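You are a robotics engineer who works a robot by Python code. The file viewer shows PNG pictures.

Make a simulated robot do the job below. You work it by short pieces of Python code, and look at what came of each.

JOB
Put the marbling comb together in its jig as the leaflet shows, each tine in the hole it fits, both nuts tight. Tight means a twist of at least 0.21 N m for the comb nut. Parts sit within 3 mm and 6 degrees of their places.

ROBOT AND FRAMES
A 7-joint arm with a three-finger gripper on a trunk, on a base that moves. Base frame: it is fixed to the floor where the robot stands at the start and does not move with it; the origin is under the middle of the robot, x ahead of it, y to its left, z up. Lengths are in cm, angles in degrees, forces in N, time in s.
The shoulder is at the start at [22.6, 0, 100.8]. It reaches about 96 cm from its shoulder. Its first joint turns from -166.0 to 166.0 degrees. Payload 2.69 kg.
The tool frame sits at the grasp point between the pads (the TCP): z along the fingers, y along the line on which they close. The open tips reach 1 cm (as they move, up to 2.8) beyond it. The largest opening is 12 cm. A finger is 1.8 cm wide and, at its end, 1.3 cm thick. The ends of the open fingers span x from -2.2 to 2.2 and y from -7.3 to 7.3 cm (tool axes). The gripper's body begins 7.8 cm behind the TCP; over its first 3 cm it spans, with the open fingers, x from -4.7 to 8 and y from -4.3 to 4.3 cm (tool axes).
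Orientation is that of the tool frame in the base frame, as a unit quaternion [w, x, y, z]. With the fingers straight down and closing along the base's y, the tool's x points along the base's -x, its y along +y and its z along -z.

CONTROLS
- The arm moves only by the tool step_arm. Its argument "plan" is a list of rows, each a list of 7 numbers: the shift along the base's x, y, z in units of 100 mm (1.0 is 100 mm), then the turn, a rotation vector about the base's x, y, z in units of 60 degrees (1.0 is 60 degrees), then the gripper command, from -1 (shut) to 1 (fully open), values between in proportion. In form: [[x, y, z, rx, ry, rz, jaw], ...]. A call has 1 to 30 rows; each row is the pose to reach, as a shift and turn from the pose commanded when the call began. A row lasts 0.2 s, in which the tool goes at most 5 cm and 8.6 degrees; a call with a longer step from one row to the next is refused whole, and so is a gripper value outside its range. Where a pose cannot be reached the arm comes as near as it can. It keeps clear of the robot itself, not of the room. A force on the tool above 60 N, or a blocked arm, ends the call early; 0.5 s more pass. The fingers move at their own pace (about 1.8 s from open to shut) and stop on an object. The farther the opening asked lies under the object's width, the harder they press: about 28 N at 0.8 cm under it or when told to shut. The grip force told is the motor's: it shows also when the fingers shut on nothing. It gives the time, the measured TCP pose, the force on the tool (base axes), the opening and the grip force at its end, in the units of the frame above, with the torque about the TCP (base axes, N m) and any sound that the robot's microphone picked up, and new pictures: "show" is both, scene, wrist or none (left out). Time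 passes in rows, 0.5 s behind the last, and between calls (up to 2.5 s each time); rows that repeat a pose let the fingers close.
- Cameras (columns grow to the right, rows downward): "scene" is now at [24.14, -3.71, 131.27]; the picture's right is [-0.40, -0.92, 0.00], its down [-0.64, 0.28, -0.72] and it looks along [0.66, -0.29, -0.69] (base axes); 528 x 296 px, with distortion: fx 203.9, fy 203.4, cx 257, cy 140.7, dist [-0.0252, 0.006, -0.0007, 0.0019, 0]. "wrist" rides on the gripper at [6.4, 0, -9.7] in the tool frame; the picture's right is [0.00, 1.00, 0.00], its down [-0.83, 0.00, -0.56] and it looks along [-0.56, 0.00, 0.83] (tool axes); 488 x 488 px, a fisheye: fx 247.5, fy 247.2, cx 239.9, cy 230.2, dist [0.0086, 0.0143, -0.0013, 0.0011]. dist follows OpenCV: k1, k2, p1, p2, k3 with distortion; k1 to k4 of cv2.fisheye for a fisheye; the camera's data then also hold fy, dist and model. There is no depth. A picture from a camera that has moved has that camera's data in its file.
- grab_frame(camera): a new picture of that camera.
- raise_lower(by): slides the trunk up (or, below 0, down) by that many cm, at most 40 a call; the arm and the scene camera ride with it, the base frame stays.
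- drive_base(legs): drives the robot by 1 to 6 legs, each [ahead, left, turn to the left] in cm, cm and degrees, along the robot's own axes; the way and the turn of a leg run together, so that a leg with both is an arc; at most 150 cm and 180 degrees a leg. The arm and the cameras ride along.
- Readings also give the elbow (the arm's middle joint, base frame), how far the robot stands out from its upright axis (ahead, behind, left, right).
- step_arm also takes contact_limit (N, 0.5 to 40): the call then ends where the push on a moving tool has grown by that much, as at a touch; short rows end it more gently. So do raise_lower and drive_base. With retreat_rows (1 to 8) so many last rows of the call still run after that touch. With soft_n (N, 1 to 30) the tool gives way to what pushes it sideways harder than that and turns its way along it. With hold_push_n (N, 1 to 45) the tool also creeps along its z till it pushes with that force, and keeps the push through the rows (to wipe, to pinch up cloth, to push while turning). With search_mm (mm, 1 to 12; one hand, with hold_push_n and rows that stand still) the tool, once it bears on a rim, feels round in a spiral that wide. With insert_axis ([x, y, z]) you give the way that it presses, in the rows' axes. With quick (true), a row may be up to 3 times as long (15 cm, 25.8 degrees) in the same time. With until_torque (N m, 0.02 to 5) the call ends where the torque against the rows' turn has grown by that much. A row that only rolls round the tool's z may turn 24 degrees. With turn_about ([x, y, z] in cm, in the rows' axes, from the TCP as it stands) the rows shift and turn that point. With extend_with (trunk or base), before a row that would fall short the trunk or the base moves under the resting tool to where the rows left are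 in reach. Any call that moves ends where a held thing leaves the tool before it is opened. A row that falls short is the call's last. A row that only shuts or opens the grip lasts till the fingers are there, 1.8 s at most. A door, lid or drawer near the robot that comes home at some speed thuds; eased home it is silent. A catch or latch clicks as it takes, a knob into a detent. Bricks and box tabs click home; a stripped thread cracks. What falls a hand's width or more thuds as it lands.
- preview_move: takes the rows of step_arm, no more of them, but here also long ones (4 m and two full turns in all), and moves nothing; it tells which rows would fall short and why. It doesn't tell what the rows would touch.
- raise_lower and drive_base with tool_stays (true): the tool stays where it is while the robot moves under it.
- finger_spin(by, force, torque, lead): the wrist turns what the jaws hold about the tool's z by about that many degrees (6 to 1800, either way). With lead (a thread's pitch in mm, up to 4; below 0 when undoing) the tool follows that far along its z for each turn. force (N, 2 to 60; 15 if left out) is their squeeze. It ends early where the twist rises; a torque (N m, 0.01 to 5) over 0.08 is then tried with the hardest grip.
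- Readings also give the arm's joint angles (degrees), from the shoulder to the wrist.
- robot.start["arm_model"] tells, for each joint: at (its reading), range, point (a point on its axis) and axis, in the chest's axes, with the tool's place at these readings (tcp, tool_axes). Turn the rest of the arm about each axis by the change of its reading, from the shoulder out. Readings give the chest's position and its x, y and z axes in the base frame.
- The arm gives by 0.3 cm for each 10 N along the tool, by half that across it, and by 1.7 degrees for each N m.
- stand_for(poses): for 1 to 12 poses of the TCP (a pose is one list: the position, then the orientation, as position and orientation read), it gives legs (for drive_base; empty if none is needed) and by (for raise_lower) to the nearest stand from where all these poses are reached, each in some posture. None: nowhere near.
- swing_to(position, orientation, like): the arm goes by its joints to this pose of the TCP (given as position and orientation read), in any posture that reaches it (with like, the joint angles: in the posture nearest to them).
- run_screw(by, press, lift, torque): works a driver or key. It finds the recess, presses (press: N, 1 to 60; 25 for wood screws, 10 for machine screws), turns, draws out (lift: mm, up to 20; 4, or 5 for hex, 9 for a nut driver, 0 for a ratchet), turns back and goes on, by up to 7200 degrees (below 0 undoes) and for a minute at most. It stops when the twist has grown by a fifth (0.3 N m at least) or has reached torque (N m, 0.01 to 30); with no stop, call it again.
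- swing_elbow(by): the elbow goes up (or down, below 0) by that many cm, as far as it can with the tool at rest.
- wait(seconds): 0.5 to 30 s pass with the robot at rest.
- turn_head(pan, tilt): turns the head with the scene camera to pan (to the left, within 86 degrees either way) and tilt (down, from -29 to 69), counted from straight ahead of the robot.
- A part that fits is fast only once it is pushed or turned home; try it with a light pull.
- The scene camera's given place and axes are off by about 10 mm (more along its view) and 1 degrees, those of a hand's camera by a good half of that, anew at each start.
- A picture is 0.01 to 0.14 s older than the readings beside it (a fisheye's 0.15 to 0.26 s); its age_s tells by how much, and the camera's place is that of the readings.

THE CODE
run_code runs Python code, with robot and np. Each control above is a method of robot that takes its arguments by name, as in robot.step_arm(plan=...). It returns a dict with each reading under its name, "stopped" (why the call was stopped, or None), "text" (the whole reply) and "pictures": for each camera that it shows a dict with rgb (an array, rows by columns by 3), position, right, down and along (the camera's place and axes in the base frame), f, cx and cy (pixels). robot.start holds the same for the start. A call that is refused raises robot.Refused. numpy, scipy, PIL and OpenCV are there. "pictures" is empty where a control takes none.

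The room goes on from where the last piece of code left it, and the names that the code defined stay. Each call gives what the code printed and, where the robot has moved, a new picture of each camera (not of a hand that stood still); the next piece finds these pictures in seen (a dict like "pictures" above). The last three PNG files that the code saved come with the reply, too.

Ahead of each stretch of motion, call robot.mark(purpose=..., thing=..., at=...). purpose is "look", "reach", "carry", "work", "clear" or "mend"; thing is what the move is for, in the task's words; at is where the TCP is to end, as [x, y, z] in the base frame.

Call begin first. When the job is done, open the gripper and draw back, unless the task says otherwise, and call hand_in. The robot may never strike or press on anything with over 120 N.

Request:
begin()

```text
The code runs in /workdir/runs/start0.
time: 0.0
position: [28.89, -30.91, 103.32]
orientation: [0.0, 0.001, 1.0, 0.0]
contact_force: [0.8, 0.0, -0.4]
ft_torque: [0.02, 0.04, 0.02]
opening: 12.02
grasp_force: 0.0
joint angles: [5.8, 115.7, 57.1, 122.2, 50.3, 100.6, 40.5]
elbow: [54.06, -6.23, 118.02]
trunk travel left (down, up): [-58.5, 2.9]
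robot x, y, heading: [0.23, -0.11, 0.1]
stands out: [61.4, 30.6, 30.6, 39.1]
chest position: [12.52, -0.02, 100.77]
chest axes: [[1.0, 0.0, 0.0], [0.0, 1.0, 0.0], [0.0, 0.0, 1.0]]
head pan, tilt: [-23.4, 43.9]
at 0 s; pictures: scene, wrist
```

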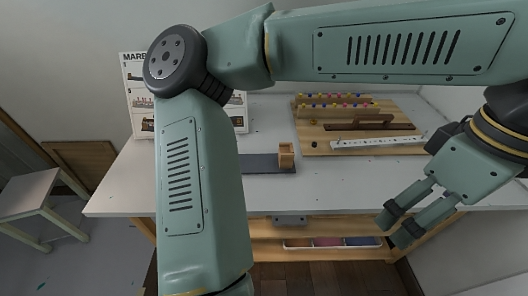

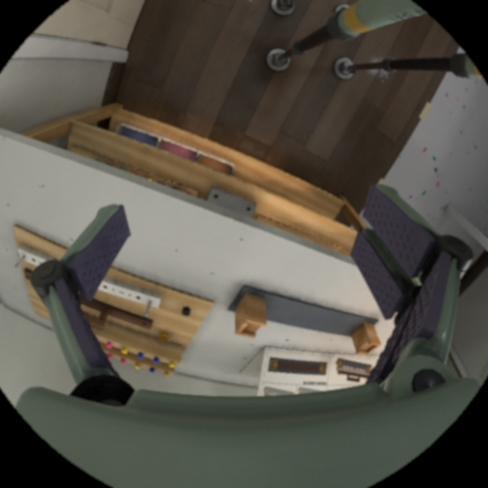

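```python
from PIL import Image
import cv2, os
print(robot.start.keys())
for k,v in robot.start.items():
    if k not in('pictures','text'): print(k,v)
for k,p in robot.start['pictures'].items():
    print(k,{a:b for a,b in p.items() if a!='rgb'})
def save(img,name,scale=3,box=None):
    im=Image.fromarray(img)
    if box: im=im.crop(box)
    im=im.resize((int(im.width*scale),int(im.height*scale)),Image.BICUBIC)
    im.save(name)
save(robot.start['pictures']['scene']['rgb'],'s.png',3)
save(robot.start['pictures']['wrist']['rgb'],'w.png',3)
print(os.getcwd())
```

```text
dict_keys(['stopped', 'text', 'time', 'position', 'orientation', 'contact_force', 'ft_torque', 'opening', 'grasp_force', 'joint angles', 'elbow', 'trunk travel left (down, up)', 'robot x, y, heading', 'stands out', 'chest position', 'chest axes', 'head pan, tilt', 'pictures', 'arm_model'])
stopped None
time 0.0
position [28.89, -30.91, 103.32]
orientation [0.0, 0.001, 1.0, 0.0]
contact_force [0.8, 0.0, -0.4]
ft_torque [0.02, 0.04, 0.02]
opening 12.02
grasp_force 0.0
joint angles [5.8, 115.7, 57.1, 122.2, 50.3, 100.6, 40.5]
elbow [54.06, -6.23, 118.02]
trunk travel left (down, up) [-58.5, 2.9]
robot x, y, heading [0.23, -0.11, 0.1]
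stands out [61.4, 30.6, 30.6, 39.1]
chest position [12.52, -0.02, 100.77]
chest axes [[1.0, 0.0, 0.0], [0.0, 1.0, 0.0], [0.0, 0.0, 1.0]]
head pan, tilt [-23.4, 43.9]
arm_model {'at': [5.85, 115.66, 57.08, 122.15, 50.32, 100.6, 40.49], 'range': [[-164.0, 164.0], [-66.0, 124.0], [-147.0, 147.0], [2.0, 147.0], [-164.0, 164.0], [-115.0, 115.0], [-172.0, 172.0]], 'point': [[10.0, 0.0, 10.0], [10.0, 0.0, 0.0], [19.68, -0.99, 4.68], [41.15, -6.17, 17.32], [34.62, -15.31, 21.66], [16.31, -30.93, 26.17], [16.31, -30.93, 19.17]], 'axis': [[0.0, 0.0, -1.0], [-0.1018, -0.9948, 0.0], [0.8967, -0.0918, 0.4331], [0.3063, -0.5777, -0.7566], [-0.7478, -0.6379, 0.1842], [0.6489, -0.7608, -0.0002], [-0.0003, 0.0, -1.0]], 'slides': [False, False, False, False, False, False, False], 'tcp': [16.3, -30.93, 2.63], 'tool_axes': [[-1.0, 0.0004, 0.0003], [0.0004, 1.0, 0.0], [-0.0003, 0.0, -1.0]]}
scene {'position': array([ 24.14,  -3.71, 131.27]), 'right': array([-0.3977, -0.9175,  0.    ]), 'down': array([-0.6359,  0.2757, -0.7208]), 'along': array([ 0.6614, -0.2867, -0.6931]), 'f': 203.9, 'cx': 257.0, 'cy': 140.7, 'fy': 203.4, 'dist': array([-0.0252,  0.006 , -0.0007,  0.0019,  0.    ]), 'model': 'radial', 'age_s': 0.105}
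wrist {'position': array([ 22.61, -31.07, 113.03]), 'right': array([-3.8e-03,  1.0e+00,  8.0e-04]), 'down': array([0.8323, 0.0026, 0.5542]), 'along': array([ 0.5542,  0.0027, -0.8323]), 'f': 247.5, 'cx': 239.9, 'cy': 230.2, 'fy': 247.2, 'dist': array([ 0.0086,  0.0143, -0.0013,  0.0011]), 'model': 'fisheye', 'age_s': 0.209}
/workdir/runs/start0
at 0 s; pictures: s.png, w.png
```

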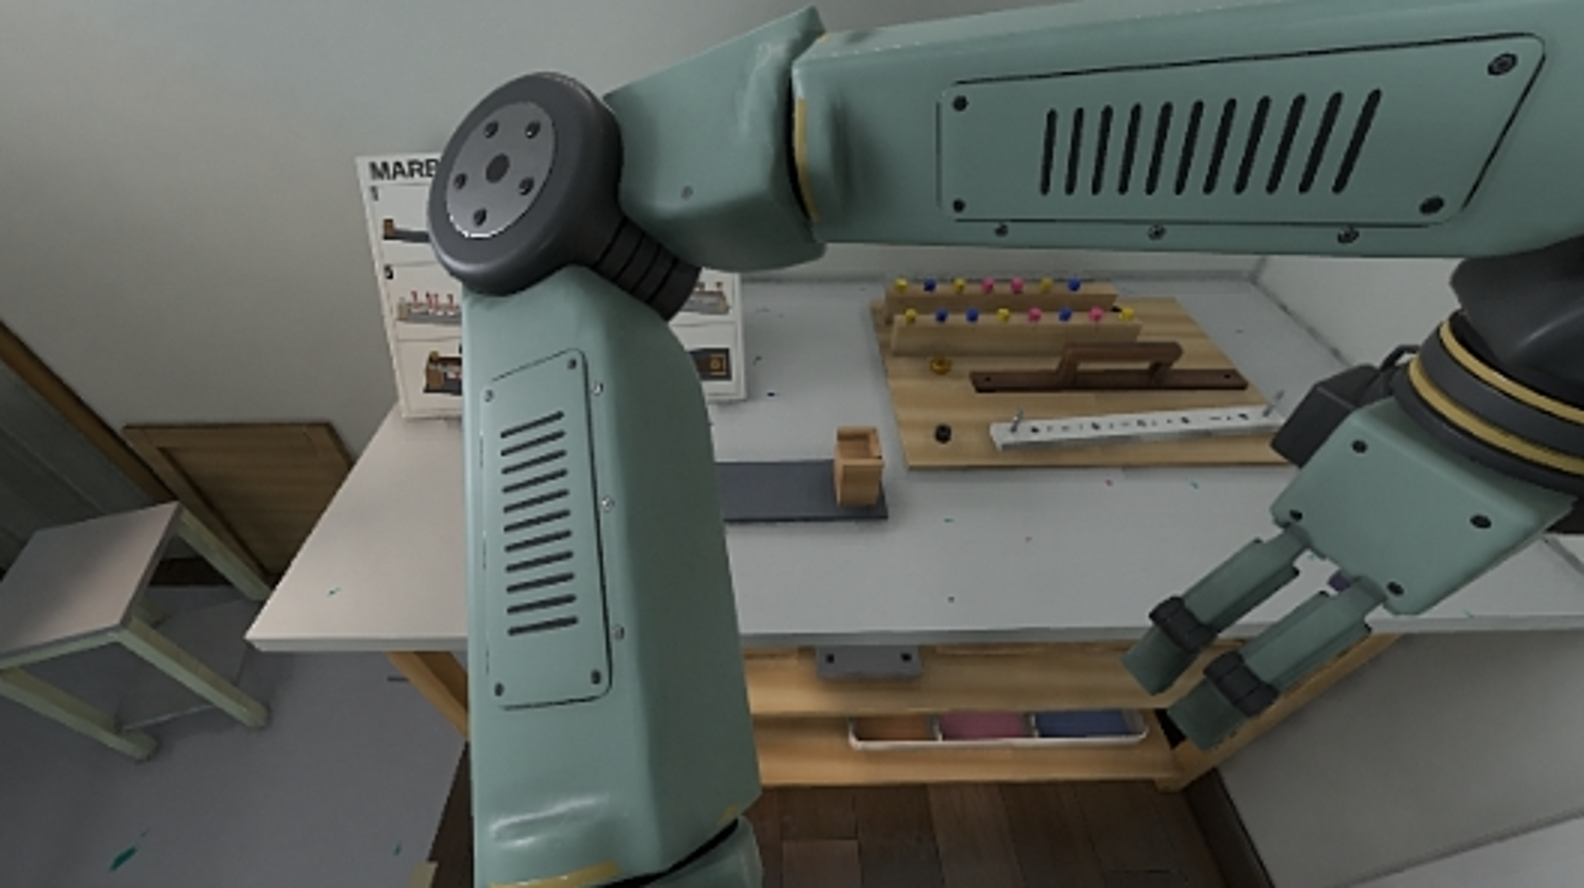

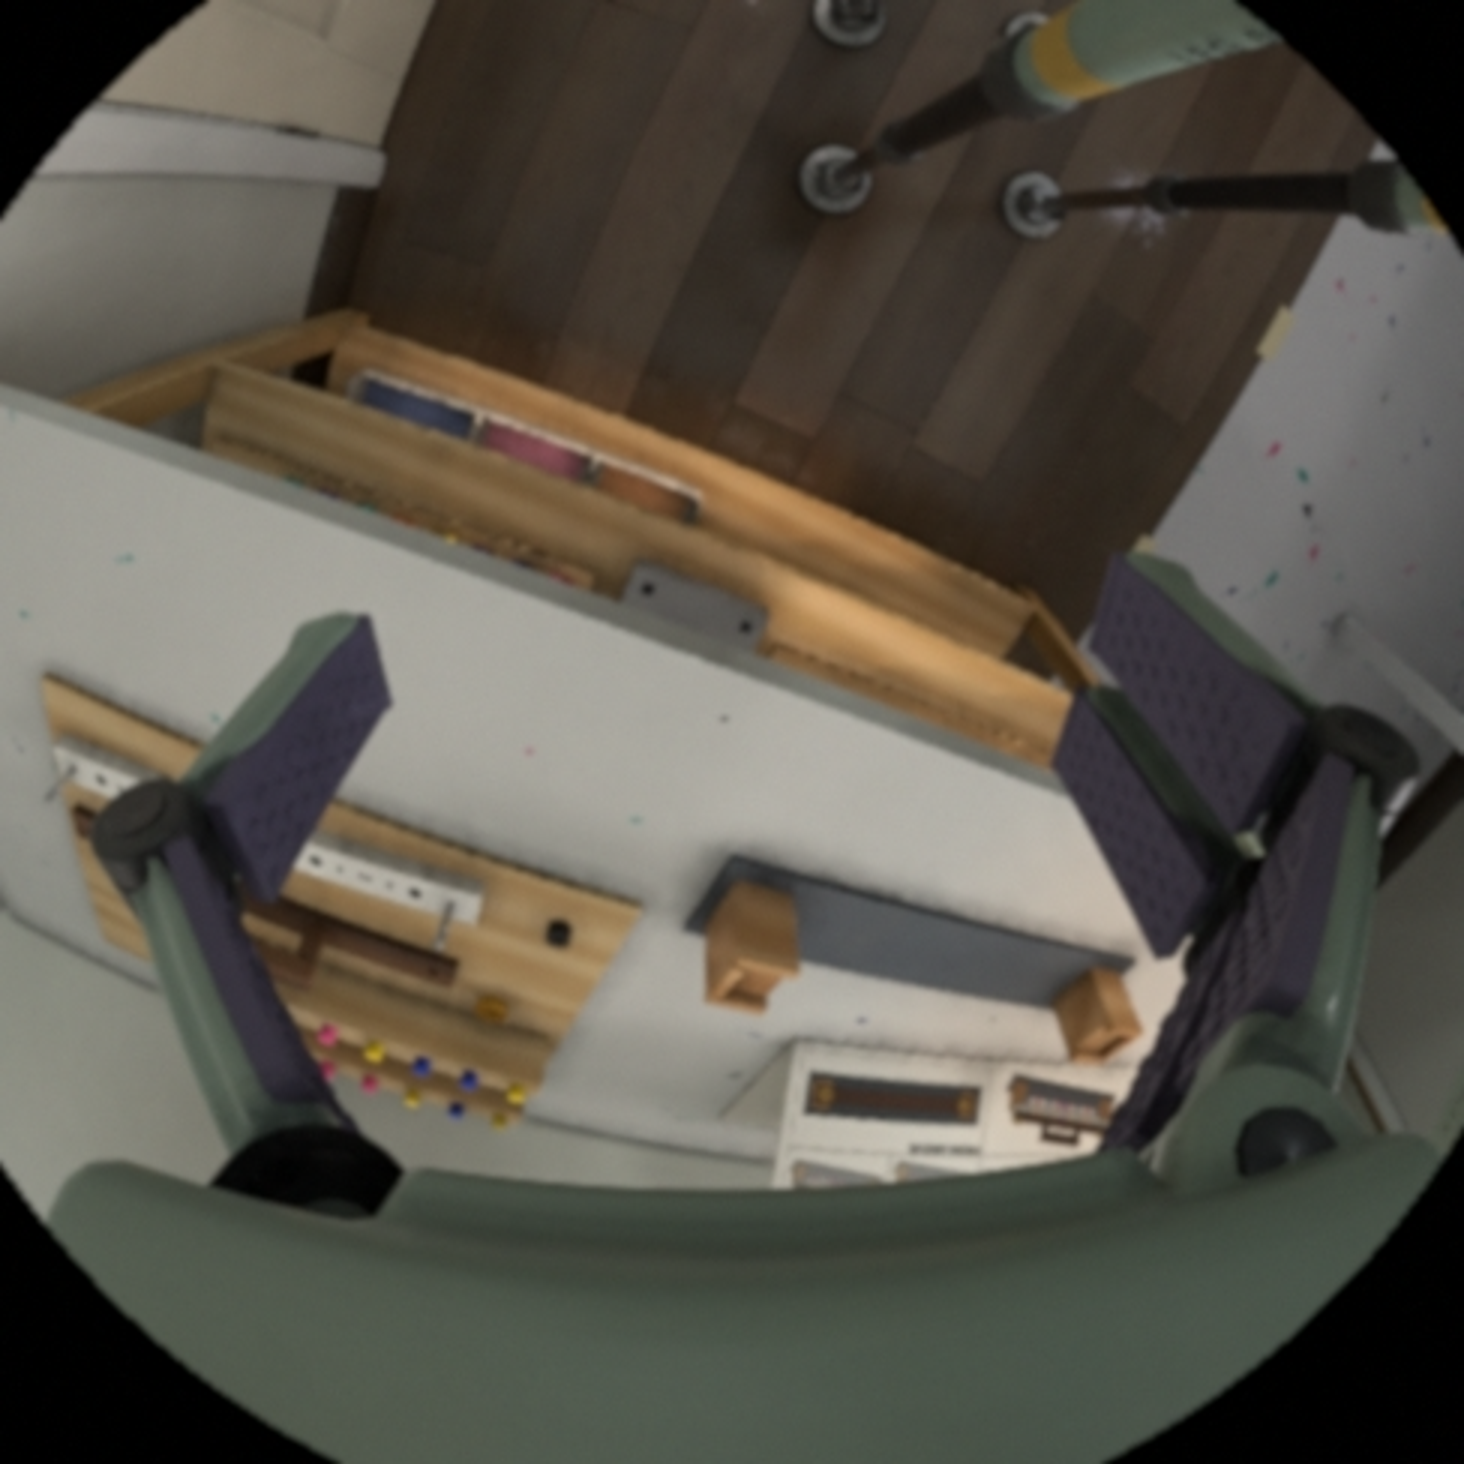

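```python
from scipy.spatial.transform import Rotation as Rot
def Kmat(p): return np.array([[p['f'],0,p['cx']],[0,p['fy'],p['cy']],[0,0,1.]])
def Rc(p): return np.array([p['right'],p['down'],p['along']]) # rows: cam axes in base
def ray(p,uv):
    uv=np.array(uv,float).reshape(-1,1,2)
    if p['model']=='fisheye':
        x=(uv[:,0,0]-p['cx'])/p['f']; y=(uv[:,0,1]-p['cy'])/p['fy']
        td=np.hypot(x,y); th=td.copy(); k=p['dist']
        for _ in range(20):
            th=td/(1+k[0]*th**2+k[1]*th**4+k[2]*th**6+k[3]*th**8)
        s=np.sin(th)/np.maximum(td,1e-9)
        d=np.stack([x*s,y*s,np.cos(th)],1)
    else:
        n=cv2.undistortPoints(uv,Kmat(p),np.array(p['dist'])).reshape(-1,2)
        d=np.c_[n,np.ones(len(n))]
    d=d@Rc(p); d/=np.linalg.norm(d,axis=1,keepdims=True)
    return d
def proj(p,X):
    X=np.array(X,float).reshape(-1,3)
    c=(X-p['position'])@Rc(p).T
    if p['model']=='fisheye':
        r=np.hypot(c[:,0],c[:,1]); th=np.arctan2(r,c[:,2]); k=p['dist']
        td=th*(1+k[0]*th**2+k[1]*th**4+k[2]*th**6+k[3]*th**8)
        s=td/np.maximum(r,1e-9)
        return np.stack([p['cx']+p['f']*c[:,0]*s,p['cy']+p['fy']*c[:,1]*s],1)
    uv,_=cv2.projectPoints(c,np.zeros(3),np.zeros(3),Kmat(p),np.array(p['dist']))
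    return uv.reshape(-1,2)
def onz(p,uv,z):
    d=ray(p,uv); t=(z-p['position'][2])/d[:,2]
    return p['position']+d*t[:,None]
def tri(obs):
    A=np.zeros((3,3));b=np.zeros(3)
    for p,uv in obs:
        d=ray(p,uv)[0]; M=np.eye(3)-np.outer(d,d); A+=M; b+=M@p['position']
    X=np.linalg.solve(A,b)
    return X,[np.round(proj(p,X)[0]-uv,1) for p,uv in obs]
np.set_printoptions(precision=2,suppress=True,linewidth=150)
S0=robot.start['pictures']['scene'];W0=robot.start['pictures']['wrist']
def u3(x,y,s=3): return np.array([(x+.5)/s-.5,(y+.5)/s-.5])
pairs={'blacknut':((942,433),(558,933)),'goldnut':((940,365),(490,1008)),'boardFL':((908,466),(643,907)),'jigFR':((887,518),(735,857)),'speck':((1108,483),(529,750)),'speck2':((950,521),(636,820)),'speck3':((951,599),(724,718)),'yellow':((910,316),(516,1095)),'leafBR':((746,401),(793,1043)),'stud1':((1019,413),(441,945))}
for k,(a,b) in pairs.items(): print(k,*tri([(S0,u3(*a)),(W0,u3(*b))]))
```

```text
blacknut [ 62.14 -41.55  82.31] [array([ 0.5, -1.3]), array([ 1.3, -1.8])]
goldnut [ 72.82 -48.76  82.18] [array([ 0.6, -1.2]), array([ 1.3, -1.5])]
boardFL [ 59.94 -35.69  81.55] [array([ 0.4, -1.5]), array([ 1.3, -2.1])]
jigFR [ 54.68 -29.78  81.8 ] [array([ 0.4, -2. ]), array([ 1.6, -2.9])]
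speck [ 40.1  -38.45  94.4 ] [array([ 0.5, 10.1]), array([-6.9, 20.4])]
speck2 [ 51.92 -35.54  81.57] [array([ 0.4, -1.9]), array([ 1.7, -2.8])]
speck3 [ 44.71 -30.52  81.32] [array([ 0.1, -2.3]), array([ 1.7, -3.6])]
yellow [ 78.09 -46.78  87.13] [array([ 0.8, -1.4]), array([ 1.6, -1.8])]
leafBR [ 78.57 -24.15  80.73] [array([ 1. , -2.7]), array([ 2.4, -3.5])]
stud1 [ 57.74 -47.36  87.12] [array([ 0.8, -1.5]), array([ 1.9, -2.2])]
at 0 s; pictures: none, as the robot has not moved
```

```python
pts={'edgeL':(247,638),'edge1':(760,634),'edge2':(1120,626),'edge3':(1500,617),'backR':(1255,275),'back1':(760,280)}
P={k:onz(S0,u3(*v),81)[0] for k,v in pts.items()}
for k,v in P.items(): print(k,v)
d=P['edge2']-P['edgeL']; print(np.degrees(np.arctan2(d[1],d[0]))+90)
d=P['edge3']-P['edge1']; print(np.degrees(np.arctan2(d[1],d[0]))+90)
a=np.radians(-22.5); U=np.array([np.cos(a),np.sin(a),0]); V=np.array([-np.sin(a),np.cos(a),0])
def uv_(X): return np.array([X@U,X@V,X[2]])
for k,v in P.items(): print(k,uv_(v))
for k,(px,z) in {'tineBL':((901,286),87),'tineBR':((1074,285),87),'tineFL':((910,316),87),'tineFR':((1128,314),87),'barL':((993,432),83),'barR':((1285,412),83),'capL':((972,378),83),'capR':((1245,378),83),'gold':((940,365),82.5),'black':((942,433),82.5),'leafBL':((402,418),81),'leafBR':((746,401),81),'jigFR':((887,518),81.5)}.items():
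    X=onz(S0,u3(*px),z)[0]; print(k,X,uv_(X))
for k,(px,z) in {'jigFL':((1132,961),81.5),'jigFR':((735,857),81.5),'jigBR':((686,925),81.5),'postL':((1100,1040),87),'postR':((745,985),87)}.items():
    X=onz(W0,u3(*px),z)[0]; print(k,X,uv_(X))
save(S0['rgb'],'s.png',8,(280,80,440,170))
```

```text
edgeL [65.37 28.95 81.  ]
edge1 [ 48.06 -12.92  81.  ]
edge2 [ 35.98 -42.41  81.  ]
edge3 [ 22.64 -74.64  81.  ]
backR [  72.81 -109.38   81.  ]
back1 [102.68 -35.69  81.  ]
-22.385462743027745
-22.382725513341555
edgeL [49.31 51.77 81.  ]
edge1 [49.34  6.45 81.  ]
edge2 [ 49.47 -25.41  81.  ]
edge3 [ 49.48 -60.3   81.  ]
backR [109.13 -73.19  81.  ]
back1 [108.52   6.32  81.  ]
tineBL [ 84.21 -48.92  87.  ] [ 96.52 -12.97  87.  ]
tineBR [ 75.06 -70.95  87.  ] [ 96.49 -36.82  87.  ]
tineFL [ 77.54 -46.08  87.  ] [ 89.27 -12.9   87.  ]
tineFR [ 66.79 -72.27  87.  ] [ 89.36 -41.21  87.  ]
barL [ 59.   -45.86  83.  ] [ 72.06 -19.79  83.  ]
barR [ 47.97 -79.57  83.  ] [ 74.77 -55.15  83.  ]
capL [ 67.77 -49.53  83.  ] [ 81.56 -19.82  83.  ]
capR [ 54.21 -80.9   83.  ] [ 81.04 -54.    83.  ]
gold [ 71.99 -47.84  82.5 ] [ 84.82 -16.65  82.5 ]
black [ 61.54 -40.89  82.5 ] [ 72.5  -14.22  82.5 ]
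leafBL [90.72 16.25 81.  ] [77.59 49.72 81.  ]
leafBR [ 77.   -23.13  81.  ] [79.99  8.1  81.  ]
jigFR [ 54.27 -29.44  81.5 ] [61.41 -6.43 81.5 ]
jigFL [70.41  3.3  81.5 ] [63.79 29.99 81.5 ]
jigFR [ 55.75 -30.05  81.5 ] [63.01 -6.43 81.5 ]
jigBR [ 62.52 -33.24  81.5 ] [70.48 -6.78 81.5 ]
postL [73.2  -0.67 87.  ] [67.88 27.39 87.  ]
postR [ 61.63 -29.41  87.  ] [68.19 -3.59 87.  ]
at 0 s; pictures: s.png
```

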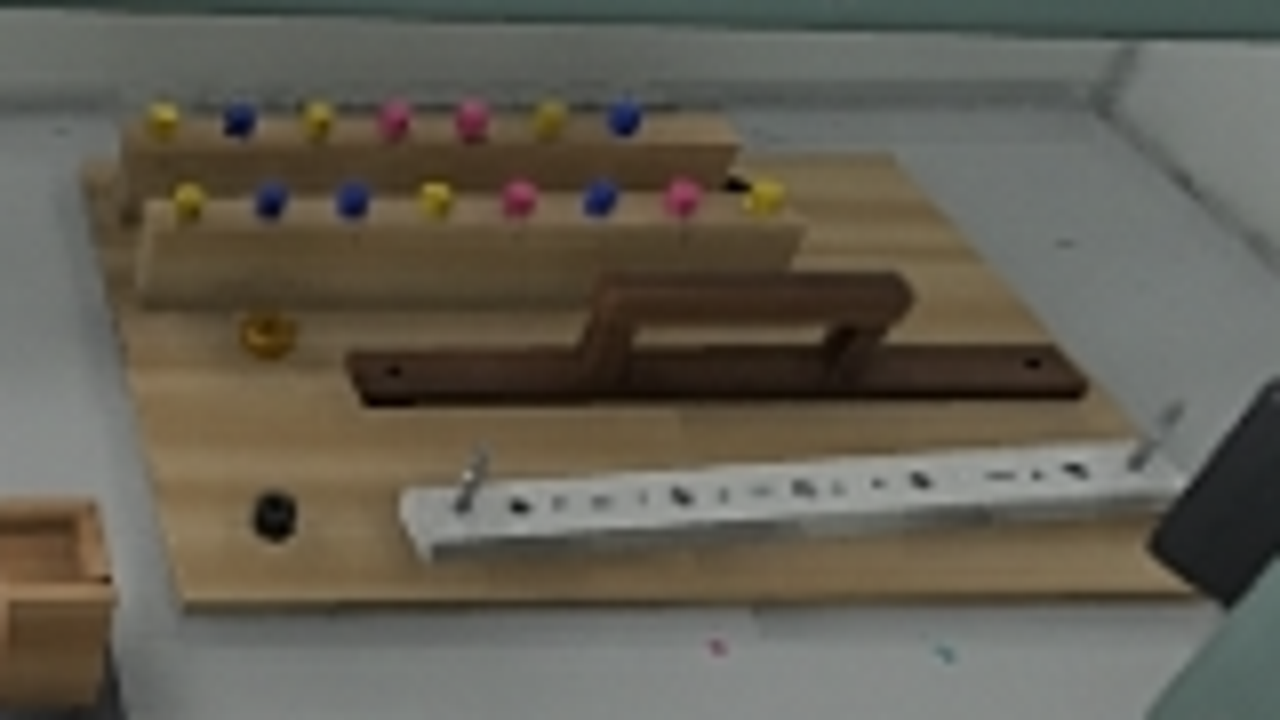

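```python
import pickle
a=np.radians(-22.4); U=np.array([np.cos(a),np.sin(a),0]); V=np.array([-np.sin(a),np.cos(a),0]); Z=np.array([0,0,1.])
TB=np.array([U,V,Z]).T   # table -> base
def B(u,v,z): return u*U+v*V+z*Z
def T(X): return np.array(X)@TB
LOG=[]
def keep(r,tag):
    global last
    last=r
    for k,p in r.get('pictures',{}).items():
        q=dict(p); q['cam']=k; q['tag']=tag; q['tcp']=np.array(r['position']) if 'position' in r else None; q['quat']=r.get('orientation'); q['opening']=r.get('opening'); q['id']=len(LOG)
        LOG.append(q)
    return r
keep(robot.start,'start')
goal=B(13,-12,0); print(goal)
th=np.radians(-22.5); dxy=goal[:2]-np.array([0.23,-0.11])
c,s=np.cos(-th/2),np.sin(-th/2); leg=np.array([[c,-s],[s,c]])@dxy*(th/2)/np.sin(th/2); print(leg)
robot.mark(purpose='reach',thing='stand at the table before jig and parts',at=list(B(13+28.7,-12-30.8,103.3)))
r=keep(robot.drive_base(legs=[[float(leg[0]),float(leg[1]),-22.5]]),'drive'); print(r['text'])
```

```text
[  7.45 -16.05   0.  ]
[ 10.25 -14.32]
time: 2.0
position: [22.26, -55.44, 103.29]
orientation: [0.0, 0.194, 0.981, -0.001]
contact_force: [-0.2, 0.1, 0.5]
ft_torque: [0.01, -0.01, -0.02]
opening: 12.02
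grasp_force: 0.0
joint angles: [5.8, 115.7, 57.1, 122.2, 50.3, 100.6, 40.5]
elbow: [54.85, -42.1, 118.21]
trunk travel left (down, up): [-58.5, 2.9]
robot x, y, heading: [7.29, -15.63, -22.4]
stands out: [61.4, 30.6, 30.6, 39.1]
chest position: [19.03, -20.65, 100.73]
chest axes: [[0.9247, -0.3808, -0.0002], [0.3808, 0.9247, 0.0002], [0.0001, -0.0002, 1.0]]
head pan, tilt: [-23.4, 43.9]
at 2 s; pictures: scene, wrist
```

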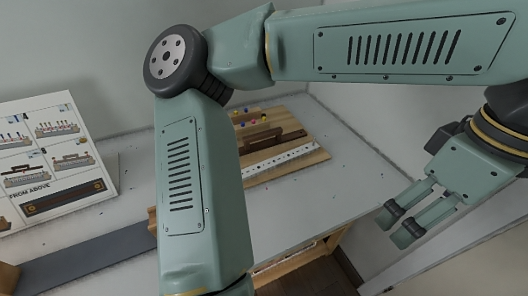

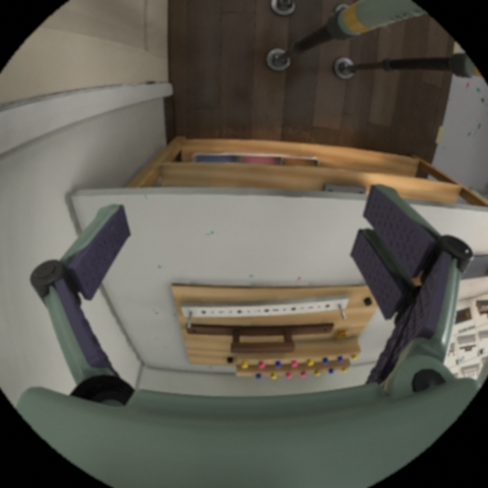

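```python
def grab(cam,tag=''):
    r=robot.grab_frame(camera=cam)
    p=dict(r['pictures'][cam]); p['cam']=cam; p['tag']=tag; p['tcp']=np.array(last['position']); p['quat']=last['orientation']; p['opening']=last['opening']; p['id']=len(LOG); LOG.append(p); return p
W1=grab('wrist','afterdrive')
robot.mark(purpose='look',thing='leaflet',at=list(last['position']))
r=keep(robot.turn_head(pan=35,tilt=36),'head'); print(r['text'])
S2=LOG[-1]
save(S2['rgb'],'s.png',3)
save(W1['rgb'],'w.png',6,(160,270,400,400))
```

```text
time: 3.7
position: [22.26, -55.46, 103.31]
orientation: [0.0, 0.194, 0.981, -0.001]
contact_force: [-0.8, 0.5, 0.8]
ft_torque: [0.0, -0.03, 0.04]
opening: 12.02
grasp_force: 0.0
joint angles: [5.8, 115.7, 57.1, 122.2, 50.3, 100.6, 40.5]
elbow: [54.85, -42.1, 118.21]
trunk travel left (down, up): [-58.5, 2.9]
robot x, y, heading: [7.31, -15.67, -22.4]
stands out: [61.4, 30.6, 30.6, 39.1]
chest position: [19.04, -20.67, 100.73]
chest axes: [[0.9246, -0.381, 0.0], [0.381, 0.9246, 0.0], [0.0, 0.0, 1.0]]
head pan, tilt: [35.0, 36.1]
at 4 s; pictures: scene, wrist, s.png, w.png
```

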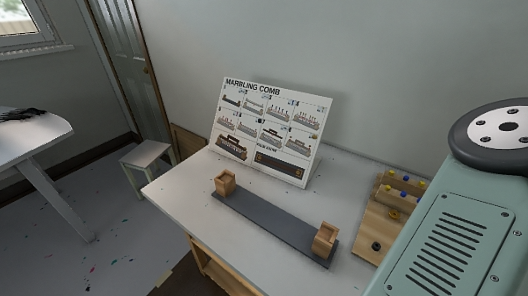

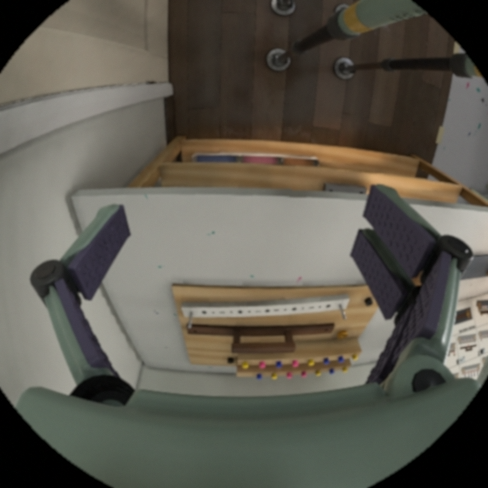

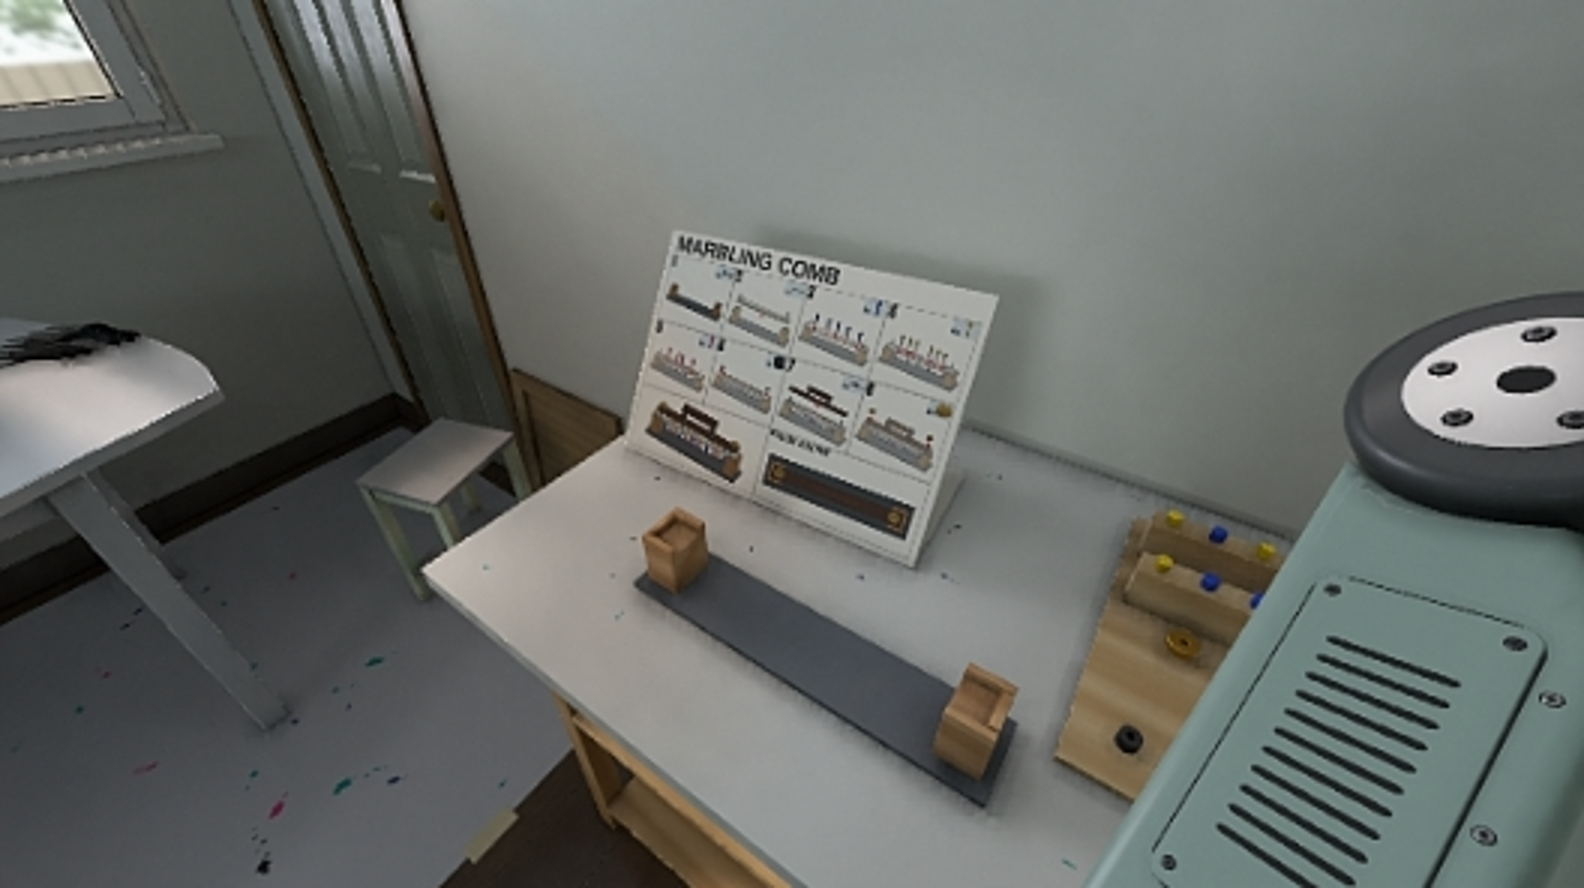

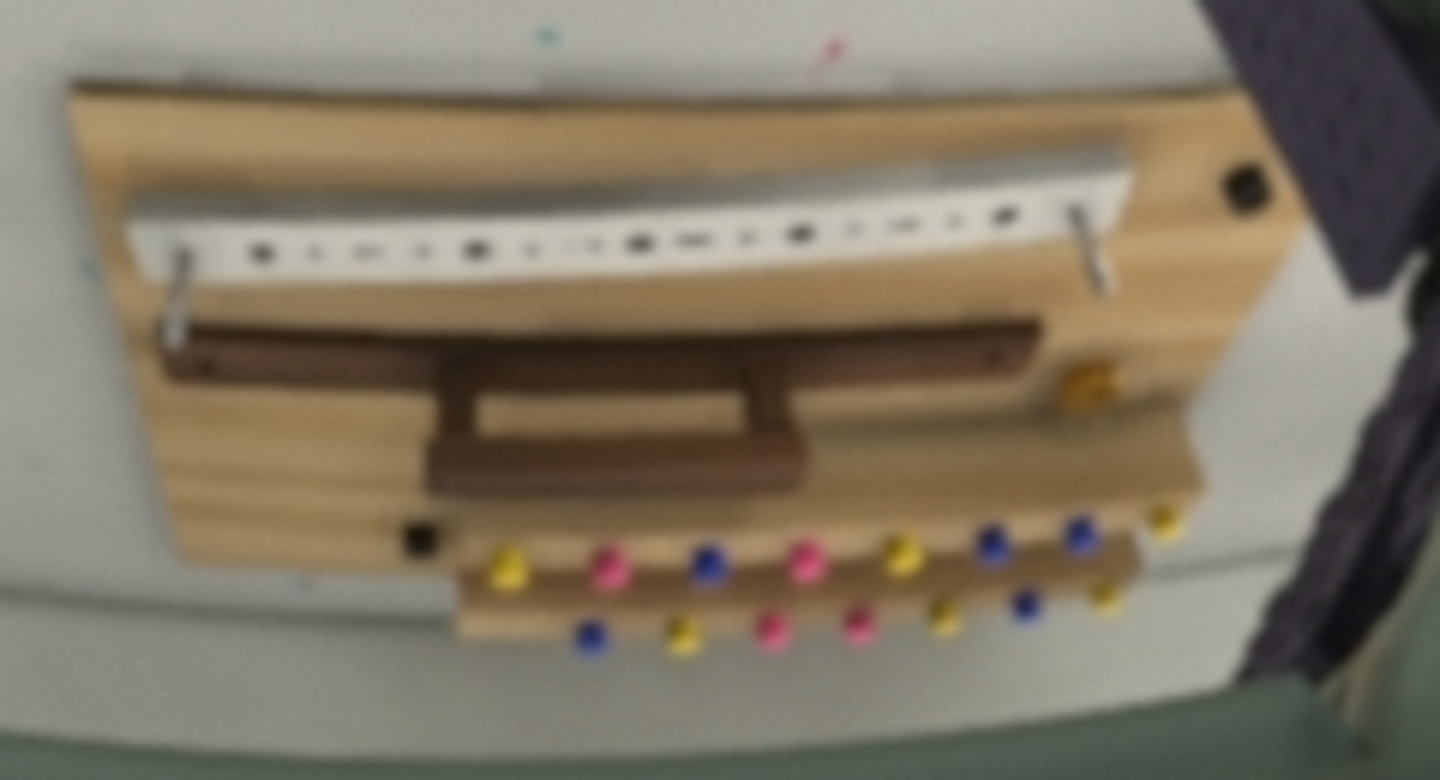

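```python
def grabavg(cam,n=6,tag=''):
    p=grab(cam,tag); acc=p['rgb'].astype(float)
    for i in range(n-1):
        acc+=robot.grab_frame(camera=cam)['pictures'][cam]['rgb']
    p['avg']=acc/n; p['rgb']=np.clip(acc/n+.5,0,255).astype(np.uint8); return p
S2=grabavg('scene',8,'leaf')
src=np.float32([u3(673,231),u3(999,296),u3(915,567),u3(623,446)])
dst=np.float32([[0,0],[1500,0],[1500,1060],[0,1060]])
H=cv2.getPerspectiveTransform(src,dst)
Image.fromarray(cv2.warpPerspective(S2['rgb'],H,(1500,1060),flags=cv2.INTER_LANCZOS4)).save('s.png')
for px in src[2:]: print(T(onz(S2,px,81)[0]))
print(T(tri([(S0,u3(357,156)),(S2,src[0])])[0]))
print(robot.grab_frame(camera='scene')['text'])
```

```text
[81.6   6.55 81.  ]
[78.41 48.04 81.  ]
[ 97.19  53.14 104.72]
taken
at 4 s; pictures: s.png
```

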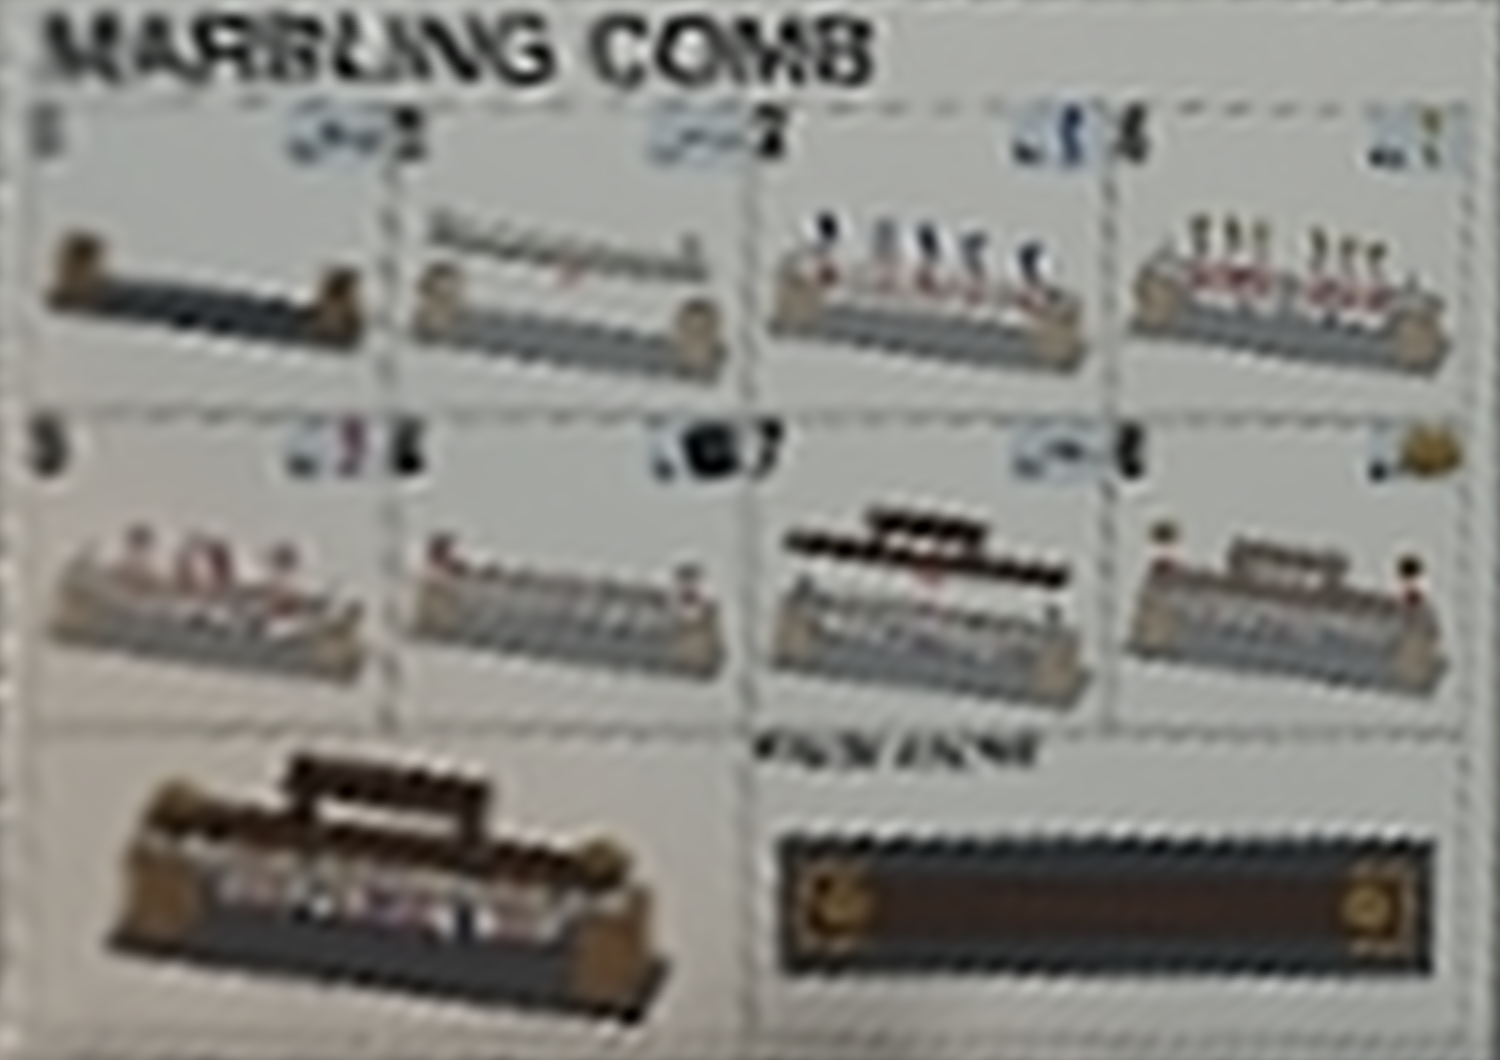

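```python
def c6(x,y): return np.array([160,270])+u3(x,y,6)
for k,(px,z) in {'studR':((183,257),83),'studL':((1077,213),83),'mid':((640,243),83),'capR':((207,367),83),'capL':((995,356),83),'blackR':((420,540),83),'blackL':((1246,189),83),'gold':((1086,387),83),'handle':((615,478),87.5)}.items():
    print(k,T(onz(W1,c6(*px),z)[0]))
def Rq(q): return Rot.from_quat([q[1],q[2],q[3],q[0]])
def Ryaw(yaw,tilt=None):
    # yaw 0: tool x=-V, tool y=-U, z down ; yaw positive = ccw from above
    M=np.array([-V,-U,-Z]).T
    R=Rot.from_rotvec(np.radians(yaw)*Z)*Rot.from_matrix(M)
    if tilt is not None: R=Rot.from_rotvec(np.radians(B(*tilt)))*R
    return R
def jaw(op): return float(np.clip(op/6.0-1,-1,1))
GRIP=1.0
def curpose(): return np.array(last['position']),Rq(last['orientation'])
def rows_to(wps,vmax=4.0,wmax=7.5,start=None,ease=True,hold=0):
    # wps: list of (pos_table, Rot, jaw) ; returns rows on a polyline with eased ends
    p0,R0=curpose() if start is None else start
    P=[p0]+[B(*w[0]) for w in wps]; Rs=[R0]+[w[1] for w in wps]; G=[GRIP]+[w[2] for w in wps]
    vs=[(w[3] if len(w)>3 else vmax) for w in wps]
    L=[max(np.linalg.norm(P[i+1]-P[i])/vs[i],np.degrees((Rs[i+1]*Rs[i].inv()).magnitude())/wmax,1e-3) for i in range(len(wps))]
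    rows=[]
    for i in range(len(wps)):
        n=int(np.ceil(L[i]-1e-6))
        for j in range(1,n+1):
            f=j/n
            p=P[i]+(P[i+1]-P[i])*f
            R=Rot.from_rotvec((Rs[i+1]*Rs[i].inv()).as_rotvec()*f)*Rs[i]
            g=G[i]+(G[i+1]-G[i])*f
            rows.append([*((p-p0)/10),*(np.degrees((R*R0.inv()).as_rotvec())/60),g])
    rows+= [rows[-1]]*hold
    return [[float(x) for x in r] for r in rows]
def status(r):
    p=T(r['position']); R=Rq(r['orientation']); e=T(np.degrees((R*Ryaw(0).inv()).as_rotvec()))
    print('t',r['time'],'uvz',p,'rot',e,'F',T(r['contact_force']),'M',T(r['ft_torque']),'open',r['opening'],'grip',r['grasp_force'],'stopped',r['stopped'])
    print('   joints',r['joint angles'],'elbow',T(r['elbow']),'trunk',r['trunk travel left (down, up)'])
    known=('time','position','orientation','contact_force','ft_torque','opening','grasp_force','joint angles','elbow','trunk','robot x','stands out','chest','head pan')
    for l in r['text'].split('\n'):
        if not l.startswith(known): print('   >',l)
def run(rows,tag='',**kw):
    global GRIP
    r=keep(robot.step_arm(plan=rows,**kw),tag); GRIP=rows[-1][6]; status(r); return r
def go(wps,tag='',vmax=4.0,wmax=7.5,hold=0,**kw):
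    return run(rows_to(wps,vmax,wmax,hold=hold),tag,**kw)
status(last)
print(robot.preview_move(plan=rows_to([((62,-40,103),Ryaw(-45),1),((74,-38,97),Ryaw(0),0),((74,-38,85),Ryaw(0),0)]))['text'])
```

```text
studR [ 75.42 -52.67  83.  ]
studL [ 73.88 -22.43  83.  ]
mid [ 74.34 -37.53  83.  ]
capR [ 82.25 -52.75  83.  ]
capL [ 82.52 -23.19  83.  ]
blackR [ 96.19 -45.28  83.  ]
blackL [ 73.37 -15.92  83.  ]
gold [ 85.54 -18.41  83.  ]
handle [ 82.2  -38.06  87.5 ]
t 3.7 uvz [ 41.71 -42.79 103.31] rot [ -0.07  -0.11 -89.97] F [-0.93  0.16  0.8 ] M [ 0.01 -0.03  0.04] open 12.02 grip 0.0 stopped None
   joints [5.8, 115.7, 57.1, 122.2, 50.3, 100.6, 40.5] elbow [ 66.75 -18.02 118.21] trunk [-58.5, 2.9]
every row is in reach
at 4 s; pictures: scene, wrist
```

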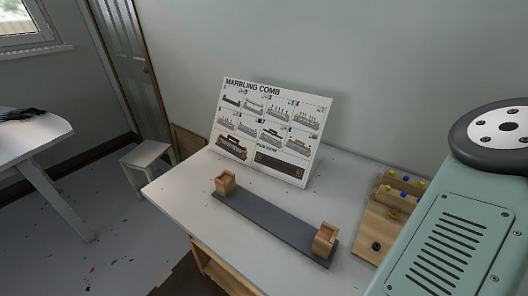

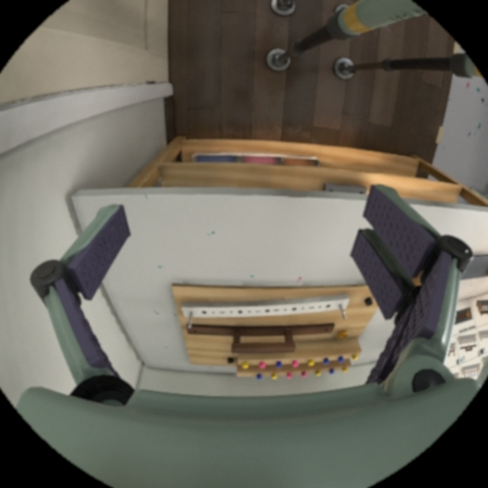

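```python
robot.mark(purpose='reach',thing='tine bar',at=list(B(74.3,-37.5,84)))
r=go([((67,-39,99),Ryaw(-48),1)],'a1')
A1=grabavg('wrist',6,'a1')
save(A1['rgb'],'w.png',3)
```

```text
t 5.7 uvz [ 67.09 -38.74  98.75] rot [  0.1   -0.07 -48.26] F [-0.68  1.13  0.2 ] M [-0.01  0.01 -0.01] open 12.02 grip 0.1 stopped None
   joints [-18.8, 106.8, 67.9, 110.5, 65.9, 103.6, 40.2] elbow [ 68.97  -4.09 112.39] trunk [-58.5, 2.9]
   > joints allow a turn about the tool's z of: [130.0, -220.0]
at 6 s; pictures: scene, wrist, w.png
```

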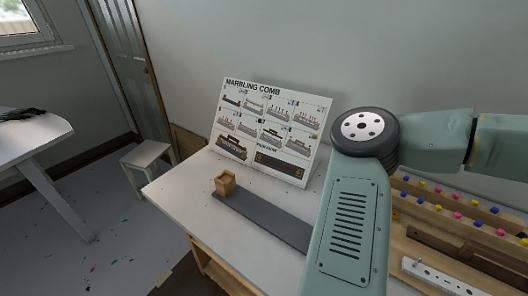

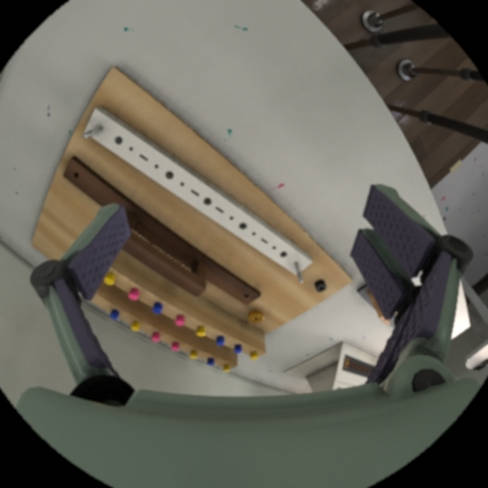

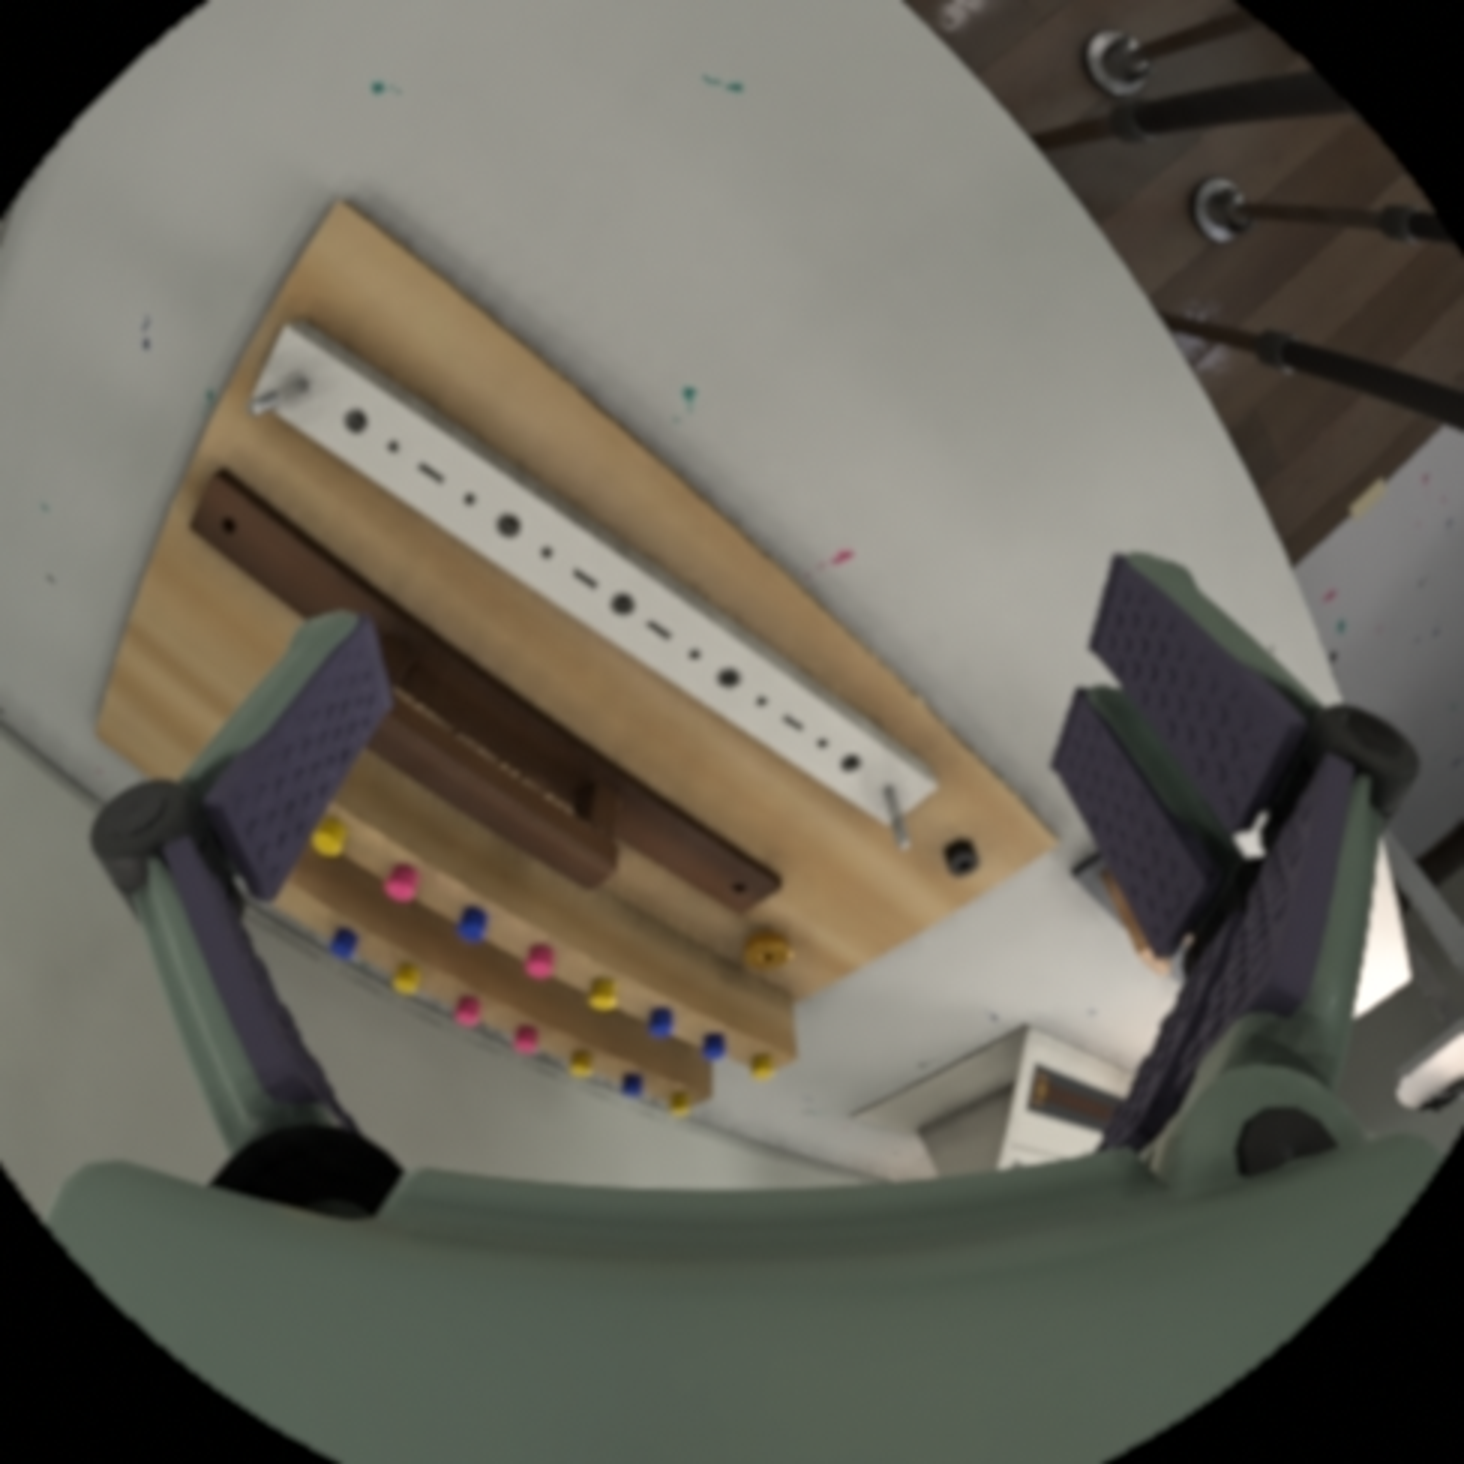

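```python
print(T(A1['position']),T(LOG[A1['id']-1]['position']))
r=go([((74.2,-37.5,93),Ryaw(3.3),jaw(5.6))],'a2')
A2=grabavg('wrist',6,'a2')
print(T(A2['position']),T(LOG[A2['id']-1]['position']))
save(A2['rgb'],'w.png',3)
for p in LOG:
    if p['cam']=='wrist':
        R=Rq(p['quat']); print(p['tag'],R.inv().apply(p['position']-p['tcp']),np.round(R.inv().apply(Rc(p)).ravel(),4).tolist())
```

```text
[ 62.52 -43.   108.46] [ 36.52  -6.16 132.58]
t 7.7 uvz [ 74.05 -37.76  93.21] rot [-0.16  0.38  3.44] F [ 0.54 -0.53 -0.4 ] M [0.01 0.01 0.03] open 5.58 grip 0.0 stopped None
   joints [-21.9, 108.2, 79.6, 104.9, 69.3, 94.8, 0.9] elbow [ 68.46  -2.26 112.42] trunk [-58.5, 2.9]
   > joints allow a turn about the tool's z of: [170.0, -180.0]
[ 74.88 -44.21 102.97] [ 62.52 -43.   108.46]
start [ 6.28 -0.17 -9.71] [0.0058, 1.0, -0.0008, -0.8323, 0.0043, -0.5542, -0.5542, 0.0038, 0.8323]
afterdrive [ 6.28 -0.12 -9.75] [0.0038, 1.0, -0.0025, -0.8312, 0.0019, -0.5559, -0.5559, 0.0042, 0.8313]
a1 [ 6.23 -0.14 -9.72] [0.0053, 1.0, -0.0001, -0.8327, 0.0044, -0.5538, -0.5537, 0.0031, 0.8327]
a2 [ 6.51 -0.38 -9.75] [0.0066, 1.0, -0.0022, -0.8306, 0.0043, -0.5569, -0.5569, 0.0055, 0.8305]
at 8 s; pictures: scene, wrist, w.png
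```

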